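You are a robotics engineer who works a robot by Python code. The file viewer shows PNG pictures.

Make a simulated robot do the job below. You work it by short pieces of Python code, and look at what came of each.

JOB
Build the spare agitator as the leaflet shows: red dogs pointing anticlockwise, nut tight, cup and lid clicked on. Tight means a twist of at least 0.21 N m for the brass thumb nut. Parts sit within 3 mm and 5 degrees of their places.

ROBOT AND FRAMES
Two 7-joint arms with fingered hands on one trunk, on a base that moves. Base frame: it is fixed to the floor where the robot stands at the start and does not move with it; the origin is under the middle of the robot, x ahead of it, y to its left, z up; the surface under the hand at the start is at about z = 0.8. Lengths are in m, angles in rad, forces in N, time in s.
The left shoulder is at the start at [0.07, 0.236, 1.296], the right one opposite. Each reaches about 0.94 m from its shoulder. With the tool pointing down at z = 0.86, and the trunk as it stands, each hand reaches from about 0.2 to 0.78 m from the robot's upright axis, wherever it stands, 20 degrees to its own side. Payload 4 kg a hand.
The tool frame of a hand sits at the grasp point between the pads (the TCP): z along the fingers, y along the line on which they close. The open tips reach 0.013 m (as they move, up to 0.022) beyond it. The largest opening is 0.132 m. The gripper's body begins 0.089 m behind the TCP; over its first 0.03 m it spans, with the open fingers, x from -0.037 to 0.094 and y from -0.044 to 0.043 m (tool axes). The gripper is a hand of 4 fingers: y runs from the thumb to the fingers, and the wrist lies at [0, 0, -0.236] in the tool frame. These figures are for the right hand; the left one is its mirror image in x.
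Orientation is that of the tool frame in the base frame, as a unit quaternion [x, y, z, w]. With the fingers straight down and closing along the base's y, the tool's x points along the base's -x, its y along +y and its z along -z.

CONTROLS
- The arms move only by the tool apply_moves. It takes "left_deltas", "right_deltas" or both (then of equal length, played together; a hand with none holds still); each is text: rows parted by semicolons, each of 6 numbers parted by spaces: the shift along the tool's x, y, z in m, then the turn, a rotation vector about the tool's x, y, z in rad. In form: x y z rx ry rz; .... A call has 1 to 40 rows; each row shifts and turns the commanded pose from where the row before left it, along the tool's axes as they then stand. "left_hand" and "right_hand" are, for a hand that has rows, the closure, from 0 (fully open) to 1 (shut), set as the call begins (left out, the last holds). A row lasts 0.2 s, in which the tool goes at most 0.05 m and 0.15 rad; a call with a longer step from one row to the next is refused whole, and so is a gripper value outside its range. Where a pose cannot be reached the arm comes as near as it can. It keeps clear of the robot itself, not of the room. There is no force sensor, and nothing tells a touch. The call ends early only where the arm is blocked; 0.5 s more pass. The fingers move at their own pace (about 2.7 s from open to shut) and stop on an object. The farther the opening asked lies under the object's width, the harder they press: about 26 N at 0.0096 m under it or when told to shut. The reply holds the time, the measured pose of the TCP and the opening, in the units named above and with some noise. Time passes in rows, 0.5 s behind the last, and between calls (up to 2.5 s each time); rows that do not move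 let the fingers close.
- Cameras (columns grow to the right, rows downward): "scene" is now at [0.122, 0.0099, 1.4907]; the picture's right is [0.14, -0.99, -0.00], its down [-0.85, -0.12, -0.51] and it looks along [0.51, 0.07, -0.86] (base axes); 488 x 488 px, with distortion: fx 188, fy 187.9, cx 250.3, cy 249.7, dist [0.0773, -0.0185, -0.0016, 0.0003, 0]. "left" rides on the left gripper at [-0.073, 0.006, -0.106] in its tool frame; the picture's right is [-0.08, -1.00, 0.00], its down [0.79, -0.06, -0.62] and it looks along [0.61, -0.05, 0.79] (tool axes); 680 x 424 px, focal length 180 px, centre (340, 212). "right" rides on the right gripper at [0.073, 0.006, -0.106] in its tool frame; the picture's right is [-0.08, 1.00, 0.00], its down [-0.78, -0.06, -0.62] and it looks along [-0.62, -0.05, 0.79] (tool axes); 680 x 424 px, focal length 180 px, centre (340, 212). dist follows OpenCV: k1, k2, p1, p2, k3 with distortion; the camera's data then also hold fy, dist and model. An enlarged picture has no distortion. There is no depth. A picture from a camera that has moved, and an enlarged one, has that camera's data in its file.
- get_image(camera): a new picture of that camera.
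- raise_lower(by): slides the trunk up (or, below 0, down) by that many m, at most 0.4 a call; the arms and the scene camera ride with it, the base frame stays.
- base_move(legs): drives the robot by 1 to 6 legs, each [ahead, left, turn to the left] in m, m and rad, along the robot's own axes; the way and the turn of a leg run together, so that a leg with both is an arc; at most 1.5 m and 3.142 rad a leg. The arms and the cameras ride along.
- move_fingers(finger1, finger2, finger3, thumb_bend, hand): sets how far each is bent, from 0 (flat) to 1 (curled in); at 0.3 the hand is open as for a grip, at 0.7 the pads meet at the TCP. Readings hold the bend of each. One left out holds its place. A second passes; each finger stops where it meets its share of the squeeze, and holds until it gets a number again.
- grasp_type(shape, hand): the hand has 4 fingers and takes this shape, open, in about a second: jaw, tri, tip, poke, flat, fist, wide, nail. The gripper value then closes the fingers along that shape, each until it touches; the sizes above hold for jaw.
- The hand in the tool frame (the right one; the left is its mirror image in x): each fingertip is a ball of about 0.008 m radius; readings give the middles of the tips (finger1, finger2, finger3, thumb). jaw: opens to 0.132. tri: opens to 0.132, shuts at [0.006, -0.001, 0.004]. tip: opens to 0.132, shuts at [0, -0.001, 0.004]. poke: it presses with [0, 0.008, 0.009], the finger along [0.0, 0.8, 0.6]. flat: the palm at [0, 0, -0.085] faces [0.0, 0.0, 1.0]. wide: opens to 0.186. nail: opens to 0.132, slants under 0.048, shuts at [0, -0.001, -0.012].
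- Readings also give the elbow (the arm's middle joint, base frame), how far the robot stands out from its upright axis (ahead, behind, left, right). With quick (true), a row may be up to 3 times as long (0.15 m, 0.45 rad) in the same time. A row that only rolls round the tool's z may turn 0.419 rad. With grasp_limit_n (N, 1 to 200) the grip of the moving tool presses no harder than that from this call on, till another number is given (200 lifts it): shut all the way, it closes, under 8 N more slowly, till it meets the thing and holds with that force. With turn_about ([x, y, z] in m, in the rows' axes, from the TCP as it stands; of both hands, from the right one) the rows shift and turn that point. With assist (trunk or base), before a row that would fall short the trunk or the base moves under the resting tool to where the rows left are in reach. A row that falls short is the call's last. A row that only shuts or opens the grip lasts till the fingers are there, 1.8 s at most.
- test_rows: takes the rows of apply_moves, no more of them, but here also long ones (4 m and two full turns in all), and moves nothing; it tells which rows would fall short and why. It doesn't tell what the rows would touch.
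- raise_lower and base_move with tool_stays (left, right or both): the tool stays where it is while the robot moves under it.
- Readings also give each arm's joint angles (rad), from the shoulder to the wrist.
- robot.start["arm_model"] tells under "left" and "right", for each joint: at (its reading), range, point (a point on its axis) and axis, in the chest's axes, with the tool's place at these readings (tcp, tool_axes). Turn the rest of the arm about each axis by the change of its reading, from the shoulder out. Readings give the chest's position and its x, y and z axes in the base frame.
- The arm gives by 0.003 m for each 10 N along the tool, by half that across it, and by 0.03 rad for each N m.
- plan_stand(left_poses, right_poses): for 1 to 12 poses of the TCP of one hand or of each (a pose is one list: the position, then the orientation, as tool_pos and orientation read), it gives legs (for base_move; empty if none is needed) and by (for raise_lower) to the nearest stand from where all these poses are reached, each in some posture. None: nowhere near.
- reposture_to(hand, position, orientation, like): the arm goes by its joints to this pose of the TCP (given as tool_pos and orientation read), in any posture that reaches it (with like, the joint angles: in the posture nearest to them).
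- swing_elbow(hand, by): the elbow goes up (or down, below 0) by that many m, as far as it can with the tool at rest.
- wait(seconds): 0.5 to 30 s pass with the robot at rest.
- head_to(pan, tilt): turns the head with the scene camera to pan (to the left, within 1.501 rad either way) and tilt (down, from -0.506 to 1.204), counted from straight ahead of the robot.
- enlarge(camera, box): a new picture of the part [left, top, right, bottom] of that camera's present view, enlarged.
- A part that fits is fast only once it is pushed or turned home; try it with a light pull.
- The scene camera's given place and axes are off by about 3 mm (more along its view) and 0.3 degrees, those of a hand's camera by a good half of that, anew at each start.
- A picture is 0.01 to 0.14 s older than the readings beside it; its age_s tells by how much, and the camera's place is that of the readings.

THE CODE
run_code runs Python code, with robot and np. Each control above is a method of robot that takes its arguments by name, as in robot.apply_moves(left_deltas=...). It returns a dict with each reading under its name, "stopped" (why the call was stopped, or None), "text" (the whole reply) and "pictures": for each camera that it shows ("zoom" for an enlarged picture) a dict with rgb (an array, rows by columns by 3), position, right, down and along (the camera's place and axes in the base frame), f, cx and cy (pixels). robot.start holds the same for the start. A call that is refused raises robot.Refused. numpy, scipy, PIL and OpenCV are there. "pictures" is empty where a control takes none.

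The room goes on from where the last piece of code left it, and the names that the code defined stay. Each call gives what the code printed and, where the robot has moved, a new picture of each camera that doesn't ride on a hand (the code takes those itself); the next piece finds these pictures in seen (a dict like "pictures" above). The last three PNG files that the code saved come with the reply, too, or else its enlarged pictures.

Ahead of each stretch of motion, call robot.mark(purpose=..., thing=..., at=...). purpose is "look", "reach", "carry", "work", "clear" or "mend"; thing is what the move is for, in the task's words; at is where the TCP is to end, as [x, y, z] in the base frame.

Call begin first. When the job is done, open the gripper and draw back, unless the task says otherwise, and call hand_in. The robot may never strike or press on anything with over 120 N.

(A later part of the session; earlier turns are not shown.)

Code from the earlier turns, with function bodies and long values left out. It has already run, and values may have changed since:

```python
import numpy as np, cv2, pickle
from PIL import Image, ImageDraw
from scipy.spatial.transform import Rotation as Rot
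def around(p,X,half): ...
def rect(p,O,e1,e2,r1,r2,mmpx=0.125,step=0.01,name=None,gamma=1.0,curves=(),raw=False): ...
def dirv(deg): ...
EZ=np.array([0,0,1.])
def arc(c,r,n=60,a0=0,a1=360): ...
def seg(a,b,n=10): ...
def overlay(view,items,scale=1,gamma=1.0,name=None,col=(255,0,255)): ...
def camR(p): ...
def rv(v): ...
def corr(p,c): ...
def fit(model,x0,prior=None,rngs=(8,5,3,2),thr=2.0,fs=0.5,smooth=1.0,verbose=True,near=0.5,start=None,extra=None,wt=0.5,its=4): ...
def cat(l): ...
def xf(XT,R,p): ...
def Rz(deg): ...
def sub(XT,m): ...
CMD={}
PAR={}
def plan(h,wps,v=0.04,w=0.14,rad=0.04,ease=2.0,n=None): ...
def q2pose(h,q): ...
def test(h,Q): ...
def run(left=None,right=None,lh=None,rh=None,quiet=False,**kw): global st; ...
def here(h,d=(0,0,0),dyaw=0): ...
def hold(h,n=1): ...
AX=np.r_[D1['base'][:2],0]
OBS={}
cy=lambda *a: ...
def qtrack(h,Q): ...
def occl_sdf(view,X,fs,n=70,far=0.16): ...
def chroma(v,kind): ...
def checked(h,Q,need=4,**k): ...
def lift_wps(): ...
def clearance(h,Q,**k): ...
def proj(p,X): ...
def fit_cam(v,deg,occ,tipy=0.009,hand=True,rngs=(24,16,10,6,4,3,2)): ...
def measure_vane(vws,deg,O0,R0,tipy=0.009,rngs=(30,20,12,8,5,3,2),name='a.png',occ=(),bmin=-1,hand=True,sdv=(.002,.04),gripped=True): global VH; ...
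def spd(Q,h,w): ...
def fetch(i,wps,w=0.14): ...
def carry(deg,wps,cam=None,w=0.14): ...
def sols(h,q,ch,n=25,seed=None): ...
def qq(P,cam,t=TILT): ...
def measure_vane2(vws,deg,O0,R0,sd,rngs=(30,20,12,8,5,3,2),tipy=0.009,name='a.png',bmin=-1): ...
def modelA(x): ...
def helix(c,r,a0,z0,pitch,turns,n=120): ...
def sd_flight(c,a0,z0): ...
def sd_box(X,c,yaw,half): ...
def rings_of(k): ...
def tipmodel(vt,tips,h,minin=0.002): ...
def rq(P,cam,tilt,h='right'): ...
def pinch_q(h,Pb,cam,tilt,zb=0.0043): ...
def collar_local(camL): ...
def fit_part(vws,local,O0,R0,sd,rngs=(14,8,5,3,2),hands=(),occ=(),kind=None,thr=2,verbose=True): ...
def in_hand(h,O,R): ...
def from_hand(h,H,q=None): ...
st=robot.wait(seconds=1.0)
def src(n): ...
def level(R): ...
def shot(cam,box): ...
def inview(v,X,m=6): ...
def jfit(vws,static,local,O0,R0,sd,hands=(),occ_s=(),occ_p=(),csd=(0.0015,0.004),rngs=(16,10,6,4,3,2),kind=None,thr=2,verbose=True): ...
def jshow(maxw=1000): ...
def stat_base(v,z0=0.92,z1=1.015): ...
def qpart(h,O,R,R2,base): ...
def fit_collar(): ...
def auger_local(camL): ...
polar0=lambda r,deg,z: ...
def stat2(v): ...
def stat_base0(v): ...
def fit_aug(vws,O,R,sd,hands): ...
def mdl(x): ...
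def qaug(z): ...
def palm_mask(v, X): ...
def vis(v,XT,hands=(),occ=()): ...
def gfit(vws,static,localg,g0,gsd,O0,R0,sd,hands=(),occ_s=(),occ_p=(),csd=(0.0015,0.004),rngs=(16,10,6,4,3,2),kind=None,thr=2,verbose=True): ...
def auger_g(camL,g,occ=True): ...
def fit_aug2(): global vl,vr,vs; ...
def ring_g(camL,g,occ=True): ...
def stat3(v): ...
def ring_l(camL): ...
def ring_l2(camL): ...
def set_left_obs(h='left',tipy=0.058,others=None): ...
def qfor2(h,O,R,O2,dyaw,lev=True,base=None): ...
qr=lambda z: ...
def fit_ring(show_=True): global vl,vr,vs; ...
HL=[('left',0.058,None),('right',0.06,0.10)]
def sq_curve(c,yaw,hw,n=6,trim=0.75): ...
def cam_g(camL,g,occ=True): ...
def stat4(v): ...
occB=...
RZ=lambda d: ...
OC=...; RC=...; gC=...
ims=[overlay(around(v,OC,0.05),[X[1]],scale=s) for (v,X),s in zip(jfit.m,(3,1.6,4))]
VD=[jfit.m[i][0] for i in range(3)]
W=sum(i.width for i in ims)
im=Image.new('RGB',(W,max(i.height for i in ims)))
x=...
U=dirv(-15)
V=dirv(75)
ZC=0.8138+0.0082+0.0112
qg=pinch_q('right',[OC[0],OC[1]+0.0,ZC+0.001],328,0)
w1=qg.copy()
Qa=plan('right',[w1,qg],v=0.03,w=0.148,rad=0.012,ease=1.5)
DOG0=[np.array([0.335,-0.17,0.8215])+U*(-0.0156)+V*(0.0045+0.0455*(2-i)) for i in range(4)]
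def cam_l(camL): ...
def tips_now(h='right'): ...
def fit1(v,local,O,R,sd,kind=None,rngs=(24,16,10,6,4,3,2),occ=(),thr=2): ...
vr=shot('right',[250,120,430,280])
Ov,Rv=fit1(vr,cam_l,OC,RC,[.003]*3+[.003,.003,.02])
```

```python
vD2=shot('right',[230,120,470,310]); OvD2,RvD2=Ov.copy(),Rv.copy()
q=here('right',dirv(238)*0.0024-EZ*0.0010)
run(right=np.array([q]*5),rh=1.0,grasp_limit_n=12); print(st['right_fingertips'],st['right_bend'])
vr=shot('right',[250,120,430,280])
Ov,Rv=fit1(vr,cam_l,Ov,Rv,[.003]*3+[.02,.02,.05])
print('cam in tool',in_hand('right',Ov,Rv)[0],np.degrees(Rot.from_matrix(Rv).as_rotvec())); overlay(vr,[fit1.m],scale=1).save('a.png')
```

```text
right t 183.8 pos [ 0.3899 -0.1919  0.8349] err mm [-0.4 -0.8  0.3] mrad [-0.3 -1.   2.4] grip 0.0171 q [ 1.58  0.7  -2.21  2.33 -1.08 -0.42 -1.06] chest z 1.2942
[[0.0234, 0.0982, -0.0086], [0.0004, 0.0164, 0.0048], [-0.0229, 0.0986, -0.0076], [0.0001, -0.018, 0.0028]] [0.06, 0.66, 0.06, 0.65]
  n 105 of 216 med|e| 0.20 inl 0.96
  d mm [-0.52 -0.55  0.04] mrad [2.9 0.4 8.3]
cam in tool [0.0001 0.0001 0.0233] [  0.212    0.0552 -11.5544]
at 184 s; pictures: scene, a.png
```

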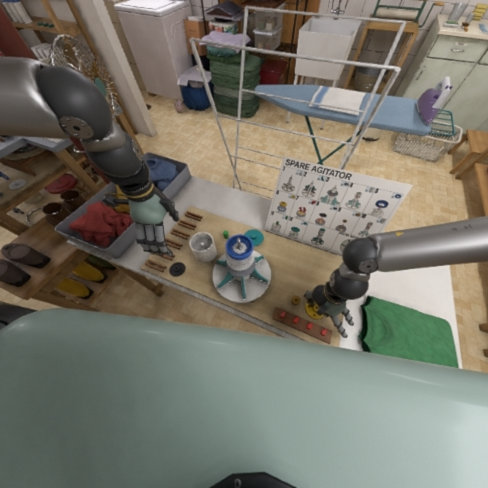

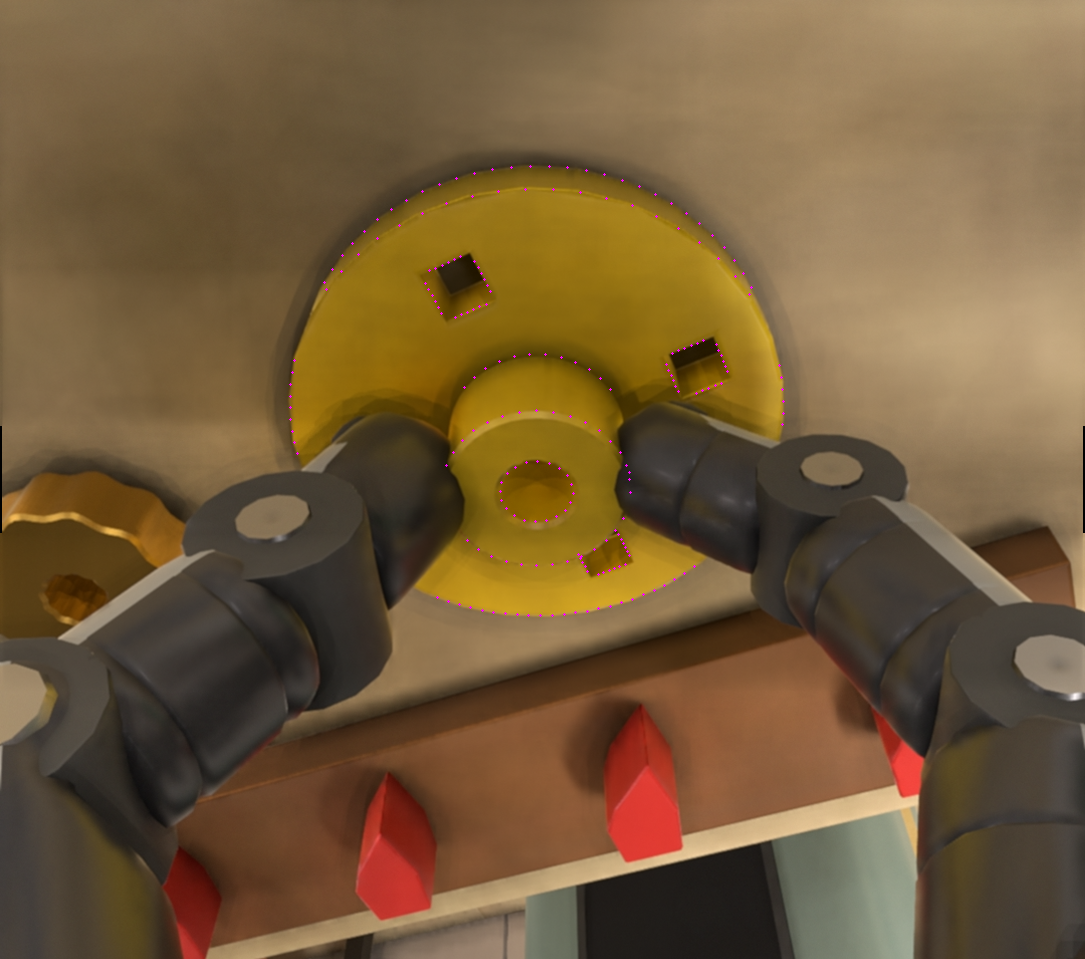

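```python
vl=shot('left',[280,170,400,330]); vs=shot('scene',[205,200,275,305])
def sq_g(camL,g,occ=True):
    hw,z1,z2,hw2=g; l=[]; nd=np.degrees(np.arctan2(camL[1],camL[0]))
    for k in range(4):
        e=dirv(90*k); t=np.cross(EZ,e); c=dirv(90*k+45)*hw*2**.5
        if e@camL>0.03: l+=[seg(e*hw-t*hw*.85,e*hw+t*hw*.85,12),seg(e*hw-t*hw*.85+EZ*z1,e*hw+t*hw*.85+EZ*z1,12)]
        else: l+=[seg(e*hw-t*hw*.85+EZ*z1,e*hw+t*hw*.85+EZ*z1,12)]
        if dirv(90*k+45)@camL/np.linalg.norm(camL[:2])>-0.7: l.append(seg(c+EZ*0.0007,c+EZ*(z1-0.0007),8))
    XT=cat(l)
    if not occ: return XT,None
    return XT,~occl_sdf(dict(position=camL),XT[0],[cy([0,0],0.0045,0,0.046)],far=0.07)
Os,Rs,gS=gfit([vs,vl],stat4,sq_g,[0.0068,0.0067,0.008,0.0055],[.0005,.001,1e-5,1e-5],AX+EZ*1.0213,RZ(-15),[.0003,.0003,.001,1e-4,1e-4,.1],hands=[('left',0.058,None)],occ_s=occB,occ_p=[lambda X:np.maximum(OBS['blue'](X),0.035-np.linalg.norm(X[:,:2]-AX[:2],axis=1))],rngs=(6,4,3,2))
print(Os-AX,np.degrees(Rot.from_matrix(Rs).as_rotvec()))
def strip(ims,name):
    W=sum(i.width for i in ims); im=Image.new('RGB',(W,max(i.height for i in ims))); x=0
    for i in ims: im.paste(i,(x,0)); x+=i.width
    im.save(name)
def jzoom(X,half,px=600,name='a.png',parts=(1,),gamma=1.0):
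    ims=[]
    for v,XT in jfit.m:
        c=around(v,X,half); im=overlay(c,[XT[p] for p in parts],scale=px/c['rgb'].shape[1],gamma=gamma)
        ims.append(im.rotate(180) if v['cam']!='scene' else im)
    strip(ims,name)
jzoom(AX+EZ*1.027,0.02,700)
```

```text
n 774 of 1251 med|e| 0.16 inl 0.98
  part d mm [-0.09 -0.11 -0.57] mrad [-0.  -0.  -0.8] sd [0.07 0.1  0.1  0.1  0.1  8.91]
  cam scene [-0.1 -0.2 -0.3  0.1  0.2 -0.4]
  cam left [ 1.   1.3 -0.1  4.9 -1.7  0.9]
  g mm [6.88 6.49 8.   5.5 ] sd [0.06 0.11 0.01 0.01]
[-0.0001 -0.0001  1.0207] [  0.      -0.     -15.0464]
at 184 s; pictures: a.png
```

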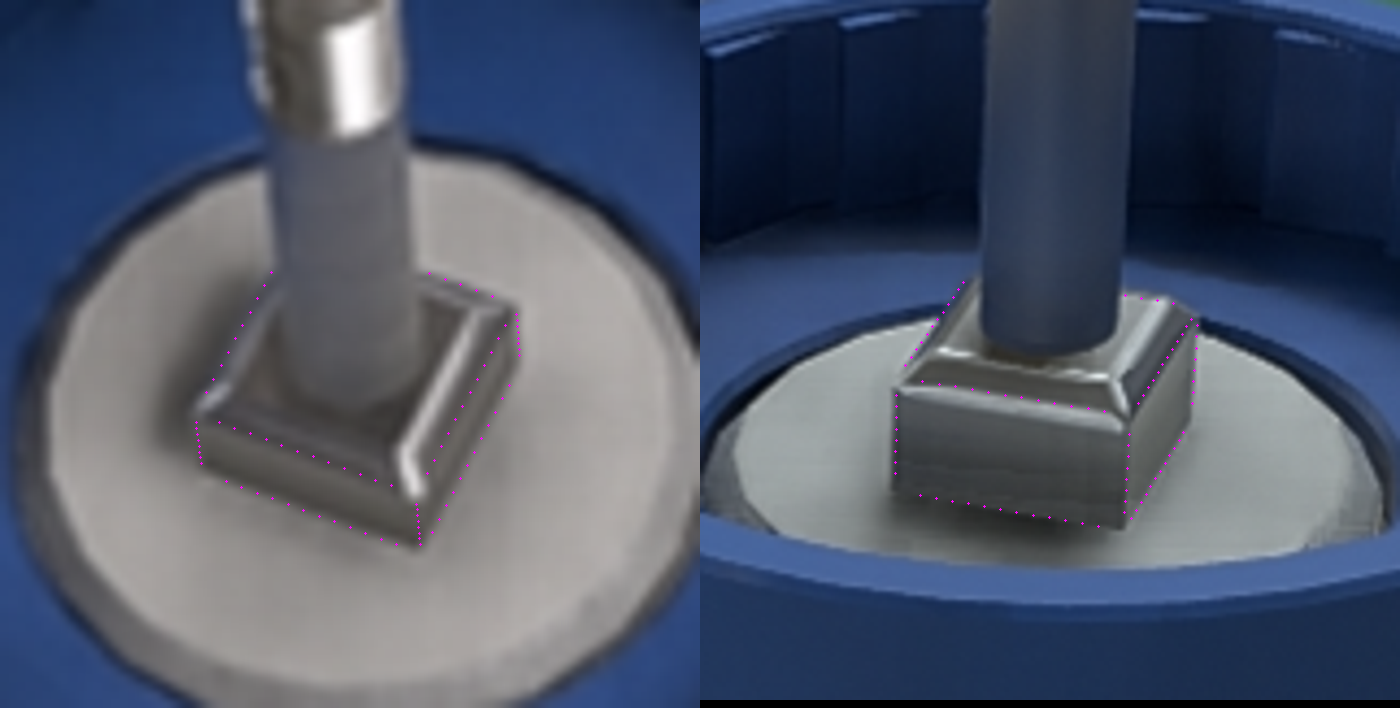

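```python
OBS.pop('cam'); OBS.pop('camhub')
Oh,Rh=Ov.copy(),Rv.copy(); HC=in_hand('right',Oh,Rh)
def yaw_of(R): return np.degrees(np.arctan2(R[1,0]-R[0,1],R[0,0]+R[1,1]))
heldC=np.vstack([arc([0,0,0],r,30)[0] for r in(0.0323,0.02,0.008)])@HC[1].T+HC[0]
qr=lambda z:qfor2('right',Oh,Rh,AX+EZ*z,-15-yaw_of(Rh))
w1=PAR['right'].copy(); w1[2]+=0.07
w2=qr(1.088); w2[:3]+=dirv(252)*0.11
Qb=plan('right',[w1,w2,qr(1.09),qr(1.073)],v=0.038,rad=0.03)
print(len(Qb)); checked('right',Qb,need=4,tipy=0.018,others=0.08,held=heldC,skip=('board','holder'),top=6)
robot.mark(purpose='carry',thing='yellow cam',at=[float(x) for x in qr(1.021)[:3]])
run(right=np.vstack([Qb,Qb[-1:]])); print(st['right_fingertips'])
def shots(lbox=(280,170,400,330),rbox=(235,40,445,290),sbox=(205,200,275,305)):
    global vl,vs,vr,HL
    vr=shot('right',list(rbox)); vl=shot('left',list(lbox)); vs=shot('scene',list(sbox))
    tl=np.array(st['left_fingertips']); HL=[('left',(tl[1,1]-tl[3,1])/2,None if st['left_shape']=='jaw' else (tl[0,1]+tl[2,1])/2),tips_now('right')]
def fit_camdisc():
    shots(); O,R=from_hand('right',HC)
    O2,R2_,_=gfit([vs,vr,vl],stat4,cam_g,gC,[1e-5]*7,O,R,[.003]*3+[.05,.05,.05],hands=HL,occ_s=occB+[cy(O[:2],0.0323,O[2],O[2]+0.008),cy(O[:2],0.0115,O[2],O[2]+0.022)],occ_p=[OBS['stud'],lambda X:np.maximum(OBS['blue'](X),0.034-np.linalg.norm(X[:,:2]-AX[:2],axis=1))],rngs=(24,16,10,6,4,3,2))
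    print(O2-AX,R2_[:,2],'yaw',yaw_of(R2_)); jzoom(O2,0.05,600,parts=(0,1)); return O2,R2_
O2,R2_=fit_camdisc()
```

```text
14
  clear: [(np.float64(6.8), 'stud', 'row13', 'held'), (np.float64(19.6), 'dog2', 'row0', 'held'), (np.float64(22.1), 'dog3', 'row0', '[-23, 80, 5]'), (np.float64(25.1), 'nut', 'row0', 'held'), (np.float64(39.7), 'dog1', 'row0', 'held'), (np.float64(41.7), 'blue', 'row13', 'held')]
right t 187.1 pos [0.4784 0.0823 1.095 ] err mm [-2.5 -0.6  1.6] mrad [-4.1  1.8  1.8] grip 0.0169 q [ 2.13 -0.02 -1.78  1.82 -1.22  0.48 -0.66] chest z 1.2958
[[0.0224, 0.0844, 0.0018], [0.0004, 0.0164, 0.0048], [-0.0229, 0.0777, 0.0038], [0.0001, -0.018, 0.0028]]
  n 863 of 1668 med|e| 0.17 inl 0.98
  part d mm [-0.01  1.21 -0.44] mrad [ 6.4 -8.5  6.7] sd [0.07 0.07 0.17 2.5  1.91 1.96]
  cam scene [ 0.2 -0.4 -0.3 -0.1 -0.7 -1.1]
  cam right [-1.6  0.6  1.2  1.3  5.3  5.1]
  cam left [ 1.1  0.9 -0.3  4.6 -1.9  0.9]
  g mm [ 8.22 32.32 22.14 11.46  4.47 22.45  3.34] sd [0.01 0.01 0.01 0.01 0.01 0.01 0.01]
[0.     0.0011 1.0726] [-0.0085 -0.0063  0.9999] yaw -14.616993701513502
at 187 s; pictures: scene, a.png
```

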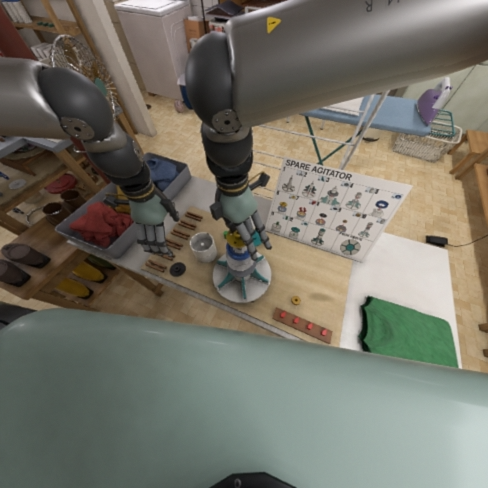

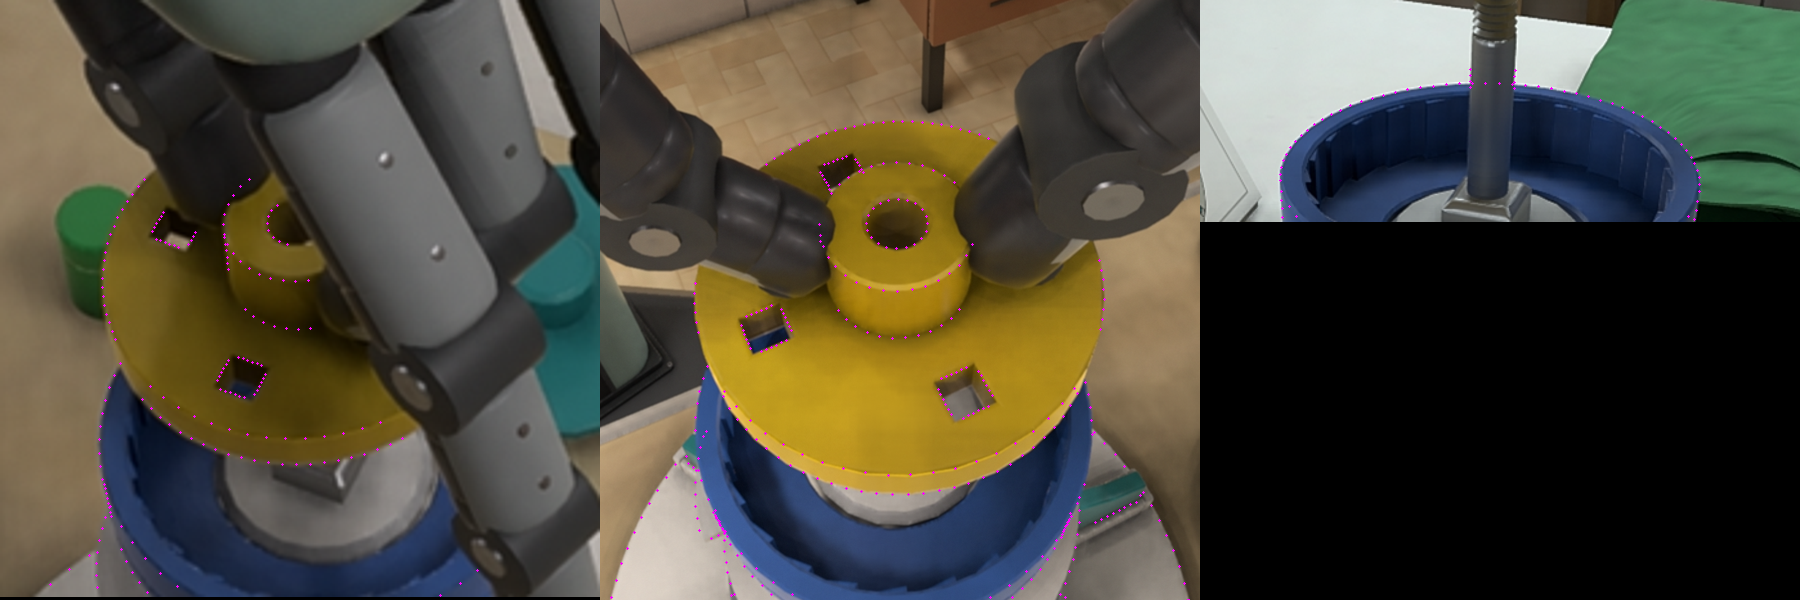

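```python
def retarget(h,O,R,yaw=None):
    R2=level(R)
    if yaw is not None: R2=RZ(yaw-yaw_of(R2))@R2
    return in_hand(h,O,R),qpart(h,O,R,R2,PAR[h].copy())
HC,qc=retarget('right',O2,R2_,-15.05)
run(right=np.array([qc(z) for z in (1.069,1.064,1.0612,1.0612)])); print(st['right_fingertips'])
O2,R2_=fit_camdisc()
```

```text
right t 188.8 pos [0.4787 0.0807 1.0837] err mm [-2.4 -1.2  1.6] mrad [-3.   3.4  3. ] grip 0.0169 q [ 2.11 -0.02 -1.8   1.82 -1.22  0.47 -0.66] chest z 1.2958
[[0.0224, 0.0844, 0.0018], [0.0004, 0.0164, 0.0048], [-0.0229, 0.0777, 0.0038], [0.0001, -0.018, 0.0028]]
  n 844 of 1667 med|e| 0.18 inl 0.97
  part d mm [-0.1  -0.26  0.16] mrad [ 4.3  1.  -5.8] sd [0.06 0.07 0.09 2.47 2.14 2.6 ]
  cam scene [ 0.3 -0.4 -0.  -0.1 -0.5 -0.8]
  cam right [-0.7  0.1  1.  -1.8  1.4  3.6]
  cam left [ 1.3  0.5 -0.5  4.1 -2.   0.8]
  g mm [ 8.22 32.32 22.14 11.46  4.47 22.45  3.34] sd [0.01 0.01 0.01 0.01 0.01 0.01 0.01]
[-0.0001 -0.0003  1.0613] [ 0.001  -0.0042  1.    ] yaw -15.380908407387402
at 189 s; pictures: scene, a.png
```

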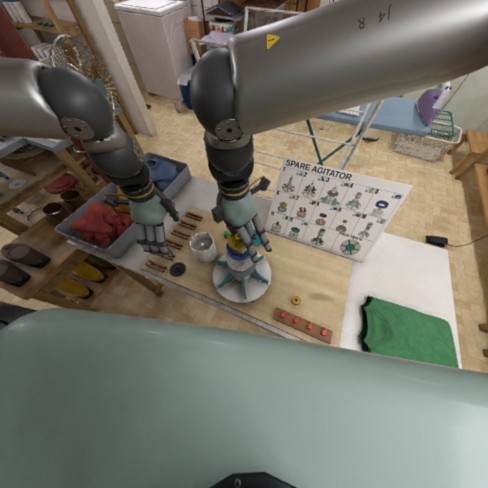

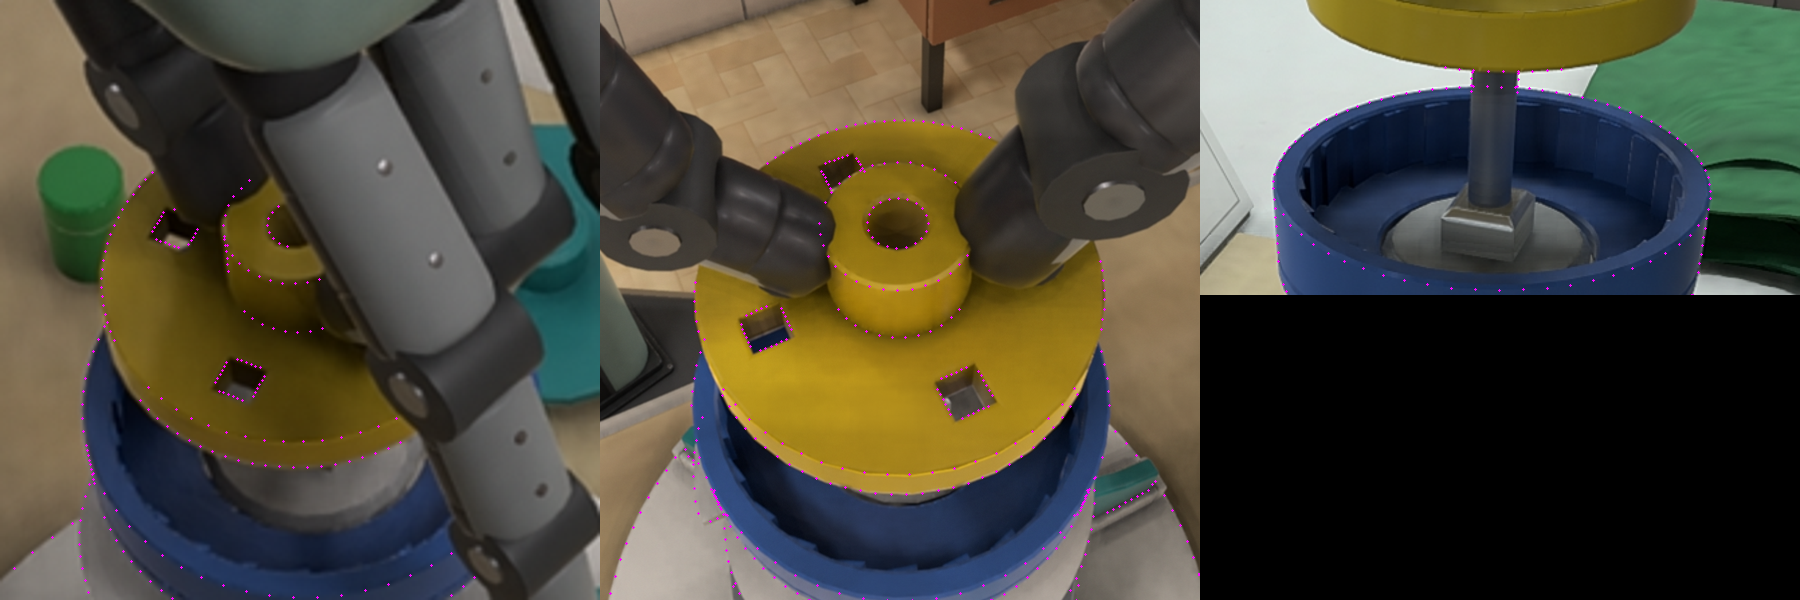

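```python
HC,qc=retarget('right',O2,R2_,-15.05)
run(right=np.array([qc(z) for z in (1.059,1.0565,1.053,1.048,1.042,1.036,1.0322,1.0322)])); print(st['right_fingertips'])
O2,R2_=fit_camdisc()
```

```text
right t 190.5 pos [0.4795 0.0803 1.0535] err mm [-1.7 -2.   0.6] mrad [1.2 4.4 3.5] grip 0.0169 q [ 2.06 -0.03 -1.83  1.82 -1.19  0.41 -0.66] chest z 1.2958
[[0.0224, 0.0844, 0.0018], [0.0004, 0.0164, 0.0048], [-0.0229, 0.0777, 0.0038], [0.0001, -0.018, 0.0028]]
  n 928 of 1769 med|e| 0.19 inl 0.97
  part d mm [ 0.58 -0.17  1.61] mrad [ 6.7 -0.3 10.2] sd [0.04 0.05 0.06 1.75 1.43 1.63]
  cam scene [ 0.4 -0.7 -0.2 -0.6 -0.6 -1.2]
  cam right [-1.1  0.4 -0.8 -3.9  3.3 -0.2]
  cam left [ 1.3  0.8 -0.3  4.7 -1.9  0.6]
  g mm [ 8.22 32.32 22.14 11.46  4.47 22.45  3.34] sd [0.01 0.01 0.01 0.01 0.01 0.01 0.01]
[ 0.0006 -0.0002  1.0338] [-0.0003 -0.0067  1.    ] yaw -14.462914231072828
at 191 s; pictures: scene, a.png
```

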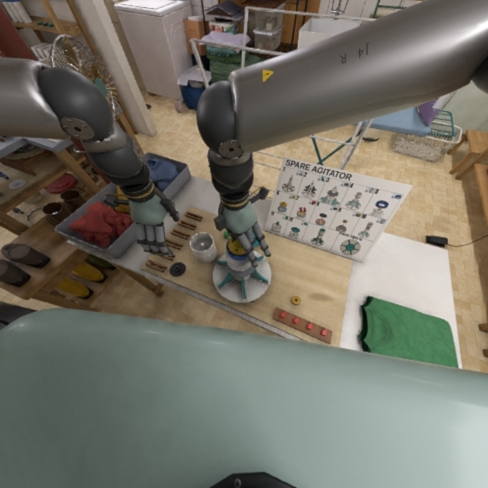

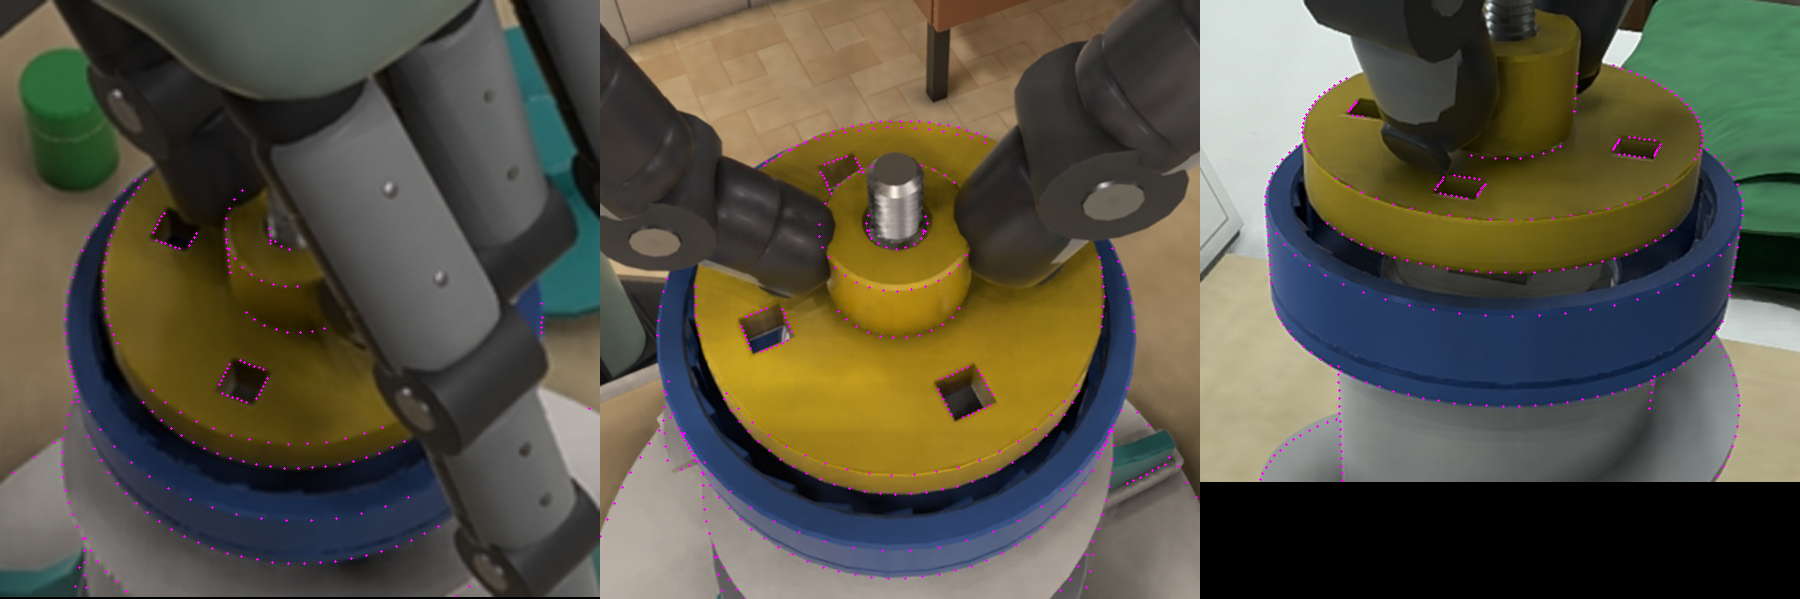

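```python
HC,qc=retarget('right',O2,R2_,-15.05)
run(right=np.array([qc(z) for z in (1.031,1.0285,1.026,1.0235,1.0215,1.0208,1.0208)])); print(st['right_fingertips'])
O2,R2_=fit_camdisc()
```

```text
right t 192.0 pos [0.4786 0.0815 1.0411] err mm [-2.  -1.1  1.2] mrad [-0.3  4.6  5.5] grip 0.0169 q [ 2.04 -0.05 -1.85  1.81 -1.19  0.39 -0.65] chest z 1.2958
[[0.0224, 0.0844, 0.0018], [0.0004, 0.0164, 0.0048], [-0.0229, 0.0777, 0.0038], [0.0001, -0.018, 0.0028]]
  n 918 of 1698 med|e| 0.16 inl 0.98
  part d mm [-0.38 -0.02 -0.07] mrad [1.4 1.6 0.7] sd [0.04 0.04 0.05 1.86 1.45 1.54]
  cam scene [ 0.1 -0.8 -0.  -0.5 -0.1 -1. ]
  cam right [-0.9  0.9  0.2  0.6  2.8  1.8]
  cam left [ 1.1  0.8 -0.4  4.3 -1.7  0.7]
  g mm [ 8.22 32.32 22.14 11.46  4.47 22.45  3.34] sd [0.01 0.01 0.01 0.01 0.01 0.01 0.01]
[-0.0004 -0.0001  1.0207] [ 0.0016 -0.0013  1.    ] yaw -15.009216771379602
at 192 s; pictures: scene, a.png
```

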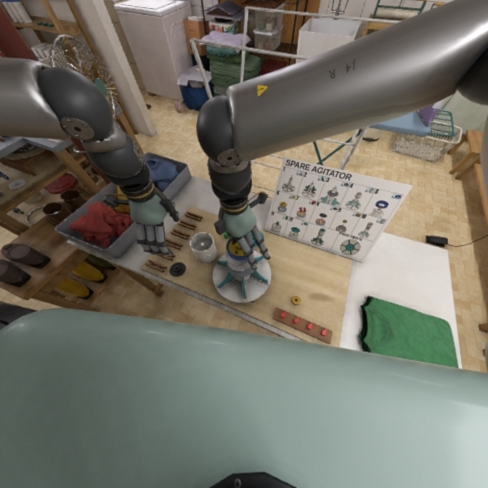

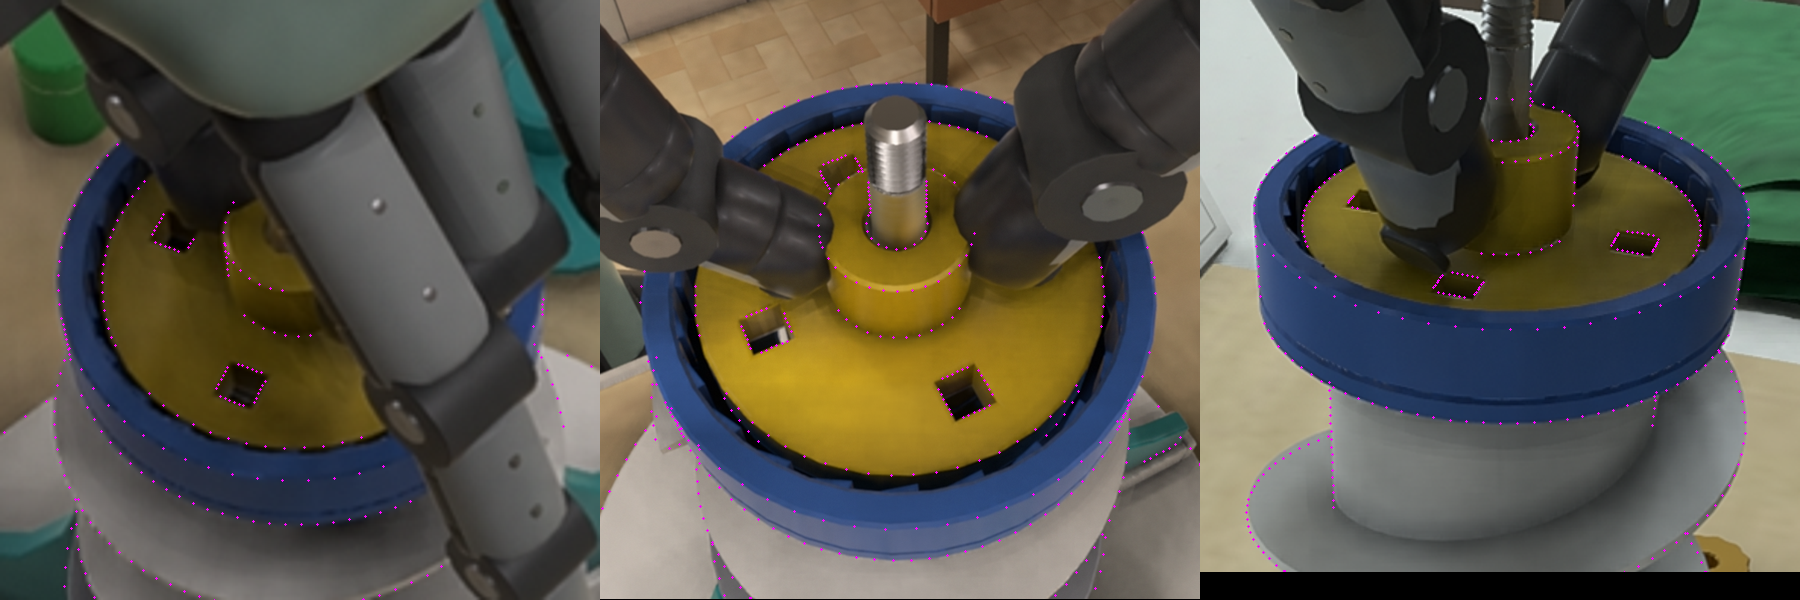

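```python
OCam,RCam=O2.copy(),R2_.copy()
def prism_curves(camL,poly,h,z0=0.0,n=8,trim=0.12,bottom=True):
    l=[]; m=len(poly); P=np.c_[poly,np.zeros(m)]; front=[]
    ar=np.sum(P[:,0]*np.roll(P[:,1],-1)-P[:,1]*np.roll(P[:,0],-1))
    for i in range(m):
        a,b=P[i],P[(i+1)%m]; nrm=np.cross(b-a,EZ)*np.sign(ar); front.append(nrm@(camL-a)>0)
    for i in range(m):
        a,b=P[i],P[(i+1)%m]; d=b-a
        l.append(seg(a+d*trim+EZ*h,b-d*trim+EZ*h,n))
        if front[i] and bottom: l.append(seg(a+d*trim+EZ*z0,b-d*trim+EZ*z0,n))
        if front[i]!=front[i-1]: l.append(seg(a+EZ*(z0+0.001),a+EZ*(h-0.001),n))
    return cat(l)
poly0=np.array([[0,-4.8],[9.9,-6.9],[21.8,-5.8],[14.1,1.7],[8.8,4.9],[0,4.7]])/1000
# register the second view on the cam as it lay
dR=RC@RvD2.T; vD2c=dict(vD2); vD2c['position']=OC+dR@(vD2['position']-OvD2); vD2c['_R']=dR@camR(vD2); vD2c['right'],vD2c['down'],vD2c['along']=vD2c['_R'].T
vsD=shot('scene',[262,295,335,345])
vsD=corr(vsD,jfit.x[6:12])
views=[VD[1],vD2c,vsD]; use={0:[1,2,3],1:[0,1,2],2:[0,1,2,3]}
vch=[chroma(v,'red') for v in views]
def dmodel(x):
    poly=poly0+np.r_[0,0,x[:10]].reshape(6,2); h=0.013+x[10]; out=[]
    for j,v in enumerate(views):
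        w=corr(vch[j],x[24+6*j:30+6*j]); l=[]
        for i in use[j]:
            O=DOG0[i]+np.r_[x[12+3*i:14+3*i],x[11]]; R=RZ(-15+np.degrees(x[14+3*i]))
            l.append(xf(prism_curves((v['position']-DOG0[i])@RZ(-15),poly0 if 0 else poly,h),R,O))
        out.append((w,cat(l)))
    return out
x=fit(dmodel,np.zeros(42),np.r_[[.0005]*10,.002,.002,[.002,.002,.04]*4,([.0004]*3+[.001]*3)*3],rngs=(14,10,6,4,3,2),thr=2,smooth=1.2)
print((x[:24]*1000).round(2)); print((x[24:]*1000).round(2))
m=dmodel(x); ims=[overlay(around(views[j],DOG0[2]+U*0.01+EZ*0.007,0.025),[m[j][1]],scale=s) for j,s in enumerate((2.2,1.7,5))]; strip(ims,'a.png')
```

```text
n 449 of 840 med|e| 0.14 inl 0.97
[-0.13 -0.22  0.09 -0.11  0.39  0.42  0.01  0.5  -0.11  0.26  0.22  1.4  -0.63 -1.24  5.21 -0.36 -0.98  7.1  -0.07 -0.68 12.49  0.14 -0.19  1.34]
[-0.    0.05 -0.15 -0.23  0.13  0.2  -0.23 -0.13  0.07  0.19 -0.24  0.22 -0.03  0.13  0.01 -0.46 -0.2   0.02]
at 192 s; pictures: a.png
```

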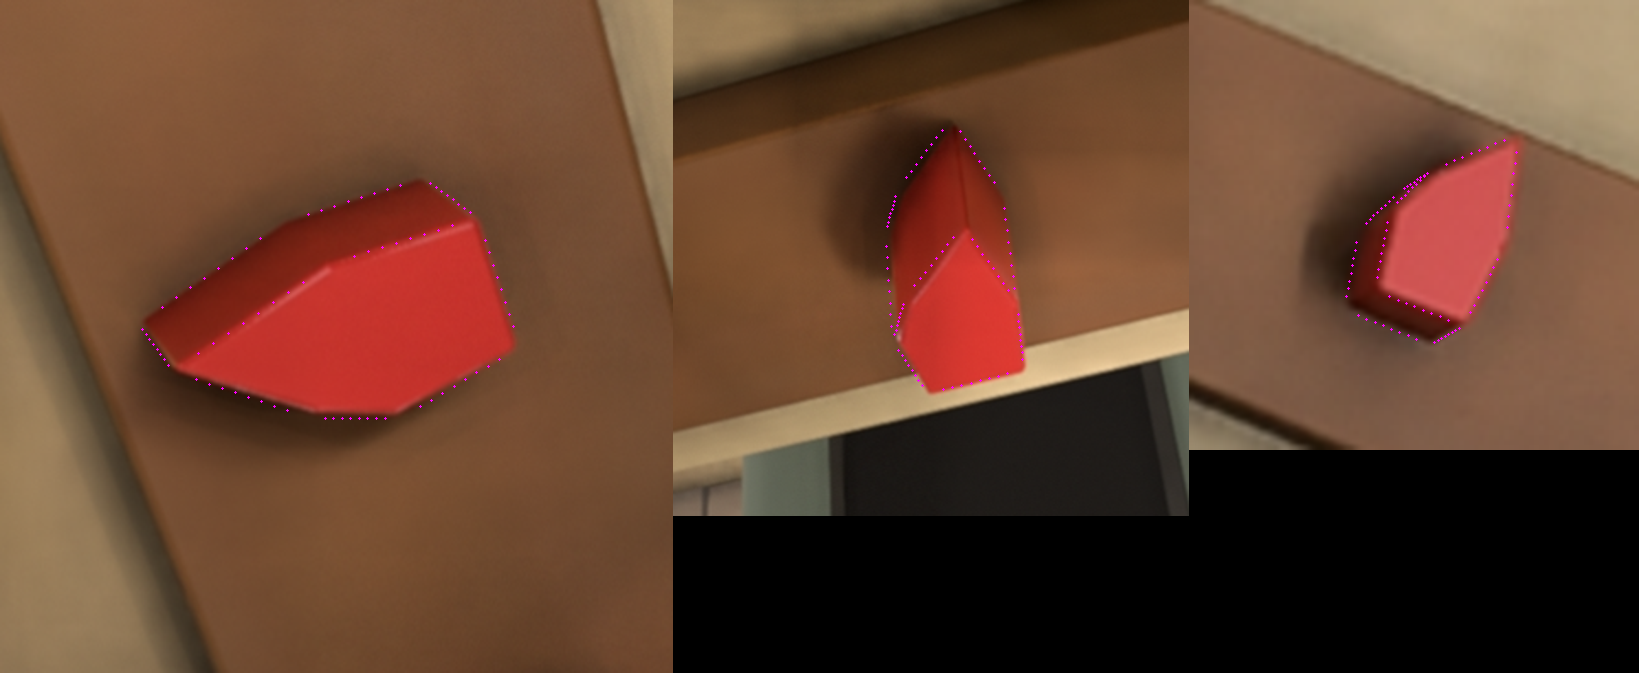

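```python
xd=x.copy()
polyD=np.array([[0.1,-4.75],[9.8,-6.95],[21.7,-5.85],[14.3,1.95],[8.8,5.15],[0.1,4.85]])/1000; hD=0.0131
DOG=[(DOG0[i]+np.r_[xd[12+3*i:14+3*i],xd[11]],RZ(-15+np.degrees(xd[14+3*i]))) for i in range(4)]
def sd_prism(O,R,poly=polyD,h=hD):
    def f(X):
        L=(X-O)@R; P=poly; d=np.full(len(X),9.); ins=np.ones(len(X),bool)
        for i in range(len(P)):
            a,b=P[i],P[(i+1)%len(P)]; e=b-a; w=L[:,:2]-a; t=(w@e/(e@e)).clip(0,1); d=np.minimum(d,np.linalg.norm(w-t[:,None]*e,axis=1)); ins&=(e[0]*w[:,1]-e[1]*w[:,0])>0
        d=np.where(ins,-d,d); dz=abs(L[:,2]-h/2)-h/2
        return np.minimum(np.maximum(d,dz),0)+np.hypot(np.maximum(d,0),np.maximum(dz,0))
    return f
for i in range(4): OBS['dog%d'%i]=sd_prism(*DOG[i])
ZCT=1.0289
OBS['blue']=lambda X:np.minimum(np.maximum(cy(AX[:2],0.04,1.016,1.0315)(X),0.0338-np.linalg.norm(X[:,:2]-AX[:2],axis=1)),cy(AX[:2],0.04,1.016,1.02)(X))
OBS['cam']=cy(AX[:2],0.0323,1.0207,ZCT); OBS['camhub']=cy(AX[:2],0.0115,1.0207,1.0428)
PIN=np.array([0.0109,-0.0047,0.0104]); SL=-6.0   # pinch centre in the dog's frame (ball centres), slope
def q_dog(O,R,dz=0,turns=0):
    cam=yaw_of(R)+SL+270+360*turns
    if cam>450: cam-=360
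    return pinch_q('right',O+R@PIN+EZ*dz,cam,0)
def dog_target(th): 
    R=RZ(th+90); return AX+dirv(th)*0.02245+EZ*ZCT-R@np.array([0.005,0,0]),R
q0=PAR['right'].copy(); allQ=[]; sv=q0.copy()
for i,th in enumerate((75,345,255,165)):
    qg=q_dog(*DOG[i]); qp=q_dog(*dog_target(th)); print(i,qg.round(4),qp.round(4))
    up=lambda q,d:q+np.r_[0,0,d,np.zeros(5)]
    Q=plan('right',[up(PAR['right'],0.045),up(qg,0.07),qg,up(qg,0.07),up(qp,0.045),qp],v=0.05,w=0.3,rad=0.001)
    J=qtrack('right',np.vstack(allQ+[Q])); print('   q4 max',J[:,3].max().round(2),'q7',J[:,6].min().round(2),J[:,6].max().round(2),'resid',J[:,7].max().round(4))
    allQ.append(Q); PAR['right']=qp
PAR['right']=sv
print(robot.start['arm_model']['right']['joints'] if 'joints' in robot.start['arm_model']['right'] else [ (k,v['range']) for k,v in robot.start['arm_model']['right'].items() if isinstance(v,dict)])
```

```text
0 [  0.3543  -0.0819   0.8347 249.2986   0.      -0.0008  -0.0029  -0.0051] [  0.4822   0.1105   1.0407 429.       0.      -0.0008  -0.0029  -0.0051]
   q4 max 2.4 q7 -2.41 0.83 resid 0.0
1 [  0.3428  -0.1256   0.8347 249.4067   0.      -0.0008  -0.0029  -0.0051] [  0.5086   0.0814   1.0407 339.       0.      -0.0008  -0.0029  -0.0051]
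   q4 max 2.5 q7 -2.42 0.83 resid 0.0
2 [  0.3313  -0.1692   0.8347 249.7154   0.      -0.0008  -0.0029  -0.0051] [  0.4796   0.055    1.0407 249.       0.      -0.0008  -0.0029  -0.0051]
   q4 max 2.51 q7 -2.42 0.83 resid 0.0128
3 [  0.3197  -0.2128   0.8347 249.0768   0.      -0.0008  -0.0029  -0.0051] [  0.4531   0.0841   1.0407 159.       0.      -0.0008  -0.0029  -0.0051]
   q4 max 2.51 q7 -2.42 2.32 resid 0.0263
[]
at 192 s; pictures: none, as the robot has not moved
```

```python
print(robot.start['arm_model']['right'])
up=lambda q,d:q+np.r_[0,0,d,np.zeros(5)]
for i in (1,2,3):
    qg=q_dog(*DOG[i]); w=up(qg,0.05); w[:2]+=[0.04,0.06]
    Q=plan('right',[up(PAR['right'],0.045),w,up(qg,0.025),qg],v=0.05,w=0.15,rad=0.001)
    print(i,len(Q),test('right',Q))
```

```text
{'at': [2.21325, 0.60999, -1.67237, 2.22582, -1.45944, 0.5777, 1.62141], 'range': [[-1.15192, 2.96706], [-0.40143, 2.56563], [-2.56563, 2.56563], [0.03491, 2.51327], [-1.46608, 1.46608], [-2.00713, 2.00713], [-3.00197, 3.00197]], 'point': [[0.0658, -0.1627, 0.0004], [0.0658, -0.236, 0.0004], [0.134, -0.2957, 0.0518], [0.3093, -0.4095, 0.1799], [0.3385, -0.1292, 0.1713], [0.3817, -0.127, 0.1058], [0.382, -0.1269, 0.0508]], 'axis': [[0.0, -1.0, -0.0004], [0.6018, 0.0003, -0.7986], [0.6546, -0.5731, 0.493], [-0.5523, 0.0829, 0.8295], [0.8336, 0.0421, 0.5508], [-0.0508, 0.9987, 0.0005], [0.0055, 0.0008, -1.0]], 'slides': [False, False, False, False, False, False, False], 'tcp': [0.383, -0.1268, -0.1305], 'tool_axes': [[-1.0, -0.0002, -0.0055], [-0.0002, 1.0, 0.0008], [0.0055, 0.0008, -1.0]]}
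1 14 every row is in reach
right fingertips at the last pose, as now bent (base frame): [[0.254, -0.118, 0.834], [0.326, -0.121, 0.831], [0.276, -0.077, 0.832], [0.357, -0.133, 0.833]]
2 14 every row is in reach
right fingertips at the last pose, as now bent (base frame): [[0.242, -0.162, 0.834], [0.314, -0.164, 0.831], [0.264, -0.121, 0.832], [0.346, -0.176, 0.833]]
3 14 right hand would fall short: row 12 (row 12: joint 4, 5 at its end (1 is at the shoulder); short by 0.023 m and 0.0 rad; another posture of the arm reaches the last pose; with assist the robot looks for a place from which the rows are in reach)
right fingertips at the last pose, as now bent (base frame): [[0.231, -0.205, 0.834], [0.303, -0.208, 0.831], [0.253, -0.164, 0.832], [0.334, -0.22, 0.833]]
at 192 s; pictures: scene
```

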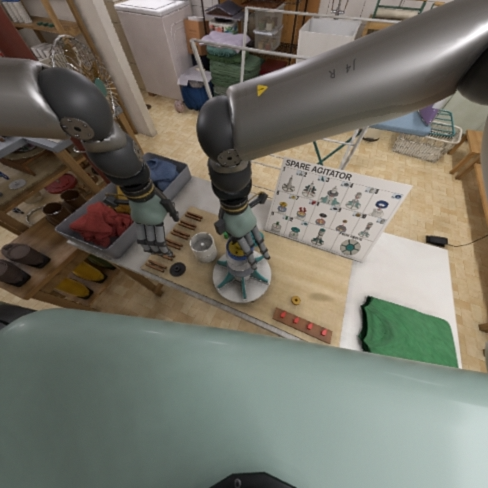

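```python
def dog_paths(i,th,start):
    qg=q_dog(*DOG[i]); qp=q_dog(*dog_target(th)); sv=PAR['right'].copy()
    PAR['right']=start.copy()
    w=up(qg,0.06); w[:2]+=[0.01,0.02]
    d=(qg-start); m=start+d*0.3; m[2]=start[2]
    Q1=plan('right',[m,w,qg],v=0.045,w=0.148,rad=0.03)
    PAR['right']=qg.copy(); m=qp+(qg-qp)*0.3; m[2]=qp[2]+0.04
    Q2=plan('right',[w,m,up(qp,0.04),qp],v=0.045,w=0.148,rad=0.03)
    PAR['right']=sv; return Q1,Q2,qp
for rise in (0.06,0.09):
    start=up(PAR['right'],rise); allQ=[]
    for i,th in enumerate((75,345,255,165)):
        Q1,Q2,qp=dog_paths(i,th,start); start=up(qp,0.045); allQ+=[Q1,Q2,start[None]]
    A=np.vstack(allQ); A[:,2]-=rise; J=qtrack('right',A); print(rise,len(A),J.min(0).round(2),J.max(0).round(3))
    for i in (3,):
        Q1,_,_=dog_paths(i,165,up(PAR['right'],rise)); Q1[:,2]-=rise; print(test('right',Q1))
```

```text
0.06 135 [ 1.19 -0.17 -2.21  1.72 -1.33 -0.71 -2.43  0.  ] [ 2.087  0.856 -1.829  2.474 -0.987  0.422  2.311  0.   ]
every row is in reach
right fingertips at the last pose, as now bent (base frame): [[0.231, -0.205, 0.774], [0.302, -0.208, 0.771], [0.253, -0.164, 0.772], [0.334, -0.22, 0.773]]
0.09 135 [ 1.09 -0.19 -2.21  1.69 -1.34 -0.74 -2.46  0.  ] [ 2.053  0.865 -1.85   2.406 -0.997  0.39   2.297  0.   ]
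every row is in reach
right fingertips at the last pose, as now bent (base frame): [[0.231, -0.205, 0.744], [0.302, -0.208, 0.741], [0.253, -0.164, 0.742], [0.334, -0.22, 0.743]]
at 192 s; pictures: scene
```

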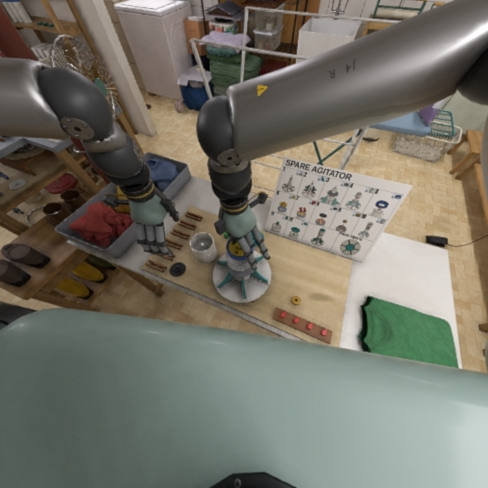

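```python
robot.mark(purpose='clear',thing='yellow cam',at=[float(x) for x in PAR['right'][:3]+EZ*0.065])
run(right=hold('right',1),rh=0.752); print(st['right_fingertips'])
t=np.array(st['right_fingertips']); assert t[1,1]>0.022 and t[3,1]<-0.023
c0=np.array(st['chest position'])
st=robot.raise_lower(by=0.065); print(st['text'][:900])
print(np.array(st['chest position'])-c0)
for h in ('left','right'):
    PAR[h]=up(PAR[h],0.065); CMD[h]=q2pose(h,PAR[h]); print(h,((np.array(st[h+'_tool_pos'])-CMD[h][0])*1000).round(1))
```

```text
right t 193.7 pos [0.4787 0.0815 1.0406] err mm [-1.9 -1.1  0.7] mrad [-0.3  4.6  5.5] grip 0.0366 q [ 2.04 -0.05 -1.85  1.81 -1.19  0.39 -0.65] chest z 1.2958
[[0.0225, 0.0968, -0.007], [-0.0001, 0.0224, 0.0046], [-0.0234, 0.0991, -0.0087], [0.0002, -0.0304, 0.0031]]
time_s: 195.2
left_tool_pos: [0.4785, 0.2858, 1.113]
left_orientation: [-0.707, 0.707, 0.001, 0.0]
left_grip_width: 0.1008
left_shape: jaw
left_bend: [0.4, 0.39, 0.4, 0.39]
left_fingertips: [[-0.0231, 0.0579, 0.0052], [-0.0003, 0.0582, 0.006], [0.0229, 0.0578, 0.0047], [-0.0003, -0.06, 0.0039]]
left_joint angles: [2.328, 0.983, -2.248, 2.304, -1.295, 0.278, -0.351]
left_elbow: [0.3122, 0.5098, 1.4936]
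right_tool_pos: [0.4782, 0.082, 1.1056]
right_orientation: [0.951, -0.31, -0.001, 0.012]
right_grip_width: 0.0309
right_shape: tip
right_bend: [0.02, 0.6, 0.03, 0.61]
right_fingertips: [[0.0237, 0.1005, -0.0098], [-0.0004, 0.0239, 0.0057], [-0.0234, 0.0991, -0.0087], [0.0001, -0.0268, 0.0032]]
right_joint angles: [2.042, -0.051, -1.857, 1.813, -1.176, 0.394, -0.641]
right_elbow: [0.4564, -0.1882, 1.5079]
trunk travel left (down, up): [-0.84, 0.1]
robot x, y, heading: [0.072, 0.0001, -0.002]
[-0.0003  0.0005  0.0632]
left [-0.9  0.2  0.7]
right [-2.4 -0.6  0.7]
at 195 s; pictures: scene
```

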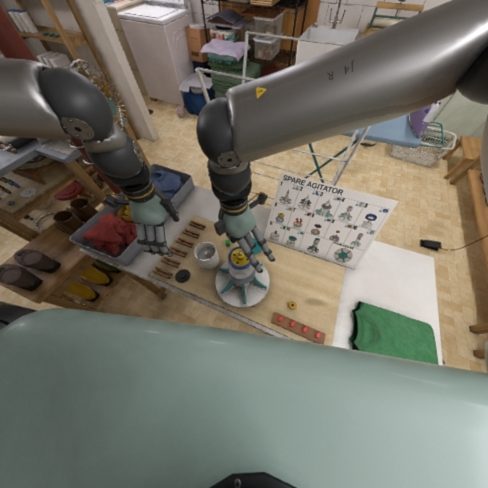

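```python
def autobox(cam,X,m=3):
    b=robot.get_image(camera=cam)['pictures'][cam]; uv=proj(b,X); Hh,Ww=b['rgb'].shape[:2]
    return [int(max(0,uv[:,0].min()-m)),int(max(0,uv[:,1].min()-m)),int(min(Ww,uv[:,0].max()+m)),int(min(Hh if cam=='scene' else 330,uv[:,1].max()+m))]
XA=np.vstack([arc(AX+EZ*0.83,0.11,24)[0],arc(AX+EZ*1.075,0.045,12)[0]])
def shots(X=None,cams=('scene','right','left')):
    global vl,vs,vr,HL
    X=XA if X is None else X
    if 'scene' in cams: vs=shot('scene',autobox('scene',X))
    if 'right' in cams: vr=shot('right',autobox('right',X))
    if 'left' in cams: vl=shot('left',autobox('left',X))
    HL=[]
    for h in('left','right'):
        t=np.array(st[h+'_fingertips']); HL.append((h,(t[1,1]-t[3,1])/2,None if st[h+'_shape']=='jaw' else (t[0,1]+t[2,1])/2))
set_left_obs(); shots()
OCam,RCam,gC2=gfit([vs,vr,vl],stat4,cam_g,gC,[1e-5,1e-5,.0005,.0003,1e-5,.0005,.0003],OCam,RCam,[.003]*3+[.02,.02,.05],hands=HL,occ_s=occB,occ_p=[OBS['stud'],OBS['blue']],rngs=(16,10,6,4,3,2))
print(OCam-AX,RCam[:,2],'yaw',yaw_of(RCam)); jzoom(OCam+EZ*0.012,0.05,600,parts=(0,1)); print([v['rgb'].shape for v in(vs,vr,vl)])
```

```text
n 1121 of 2078 med|e| 0.17 inl 0.96
  part d mm [ 0.21 -0.47  0.14] mrad [ 2.6 -1.8  4.4] sd [0.04 0.05 0.07 1.75 1.7  1.48]
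  cam scene [ 1.5  0.7 -0.2  0.4 -0.5  4.8]
  cam right [ 0.4 -1.2  2.3 -4.3  1.6 -1.8]
  cam left [ 0.4  1.7 -0.6  7.  -0.9  1. ]
  g mm [ 8.22 32.32 21.93 11.45  4.47 22.4   3.26] sd [0.01 0.01 0.09 0.03 0.01 0.03 0.02]
[-0.0002 -0.0005  1.0209] [-0.0002 -0.004   1.    ] yaw -14.758202905984726
[(483, 483, 3), (1109, 731, 3), (887, 683, 3)]
at 195 s; pictures: a.png
```

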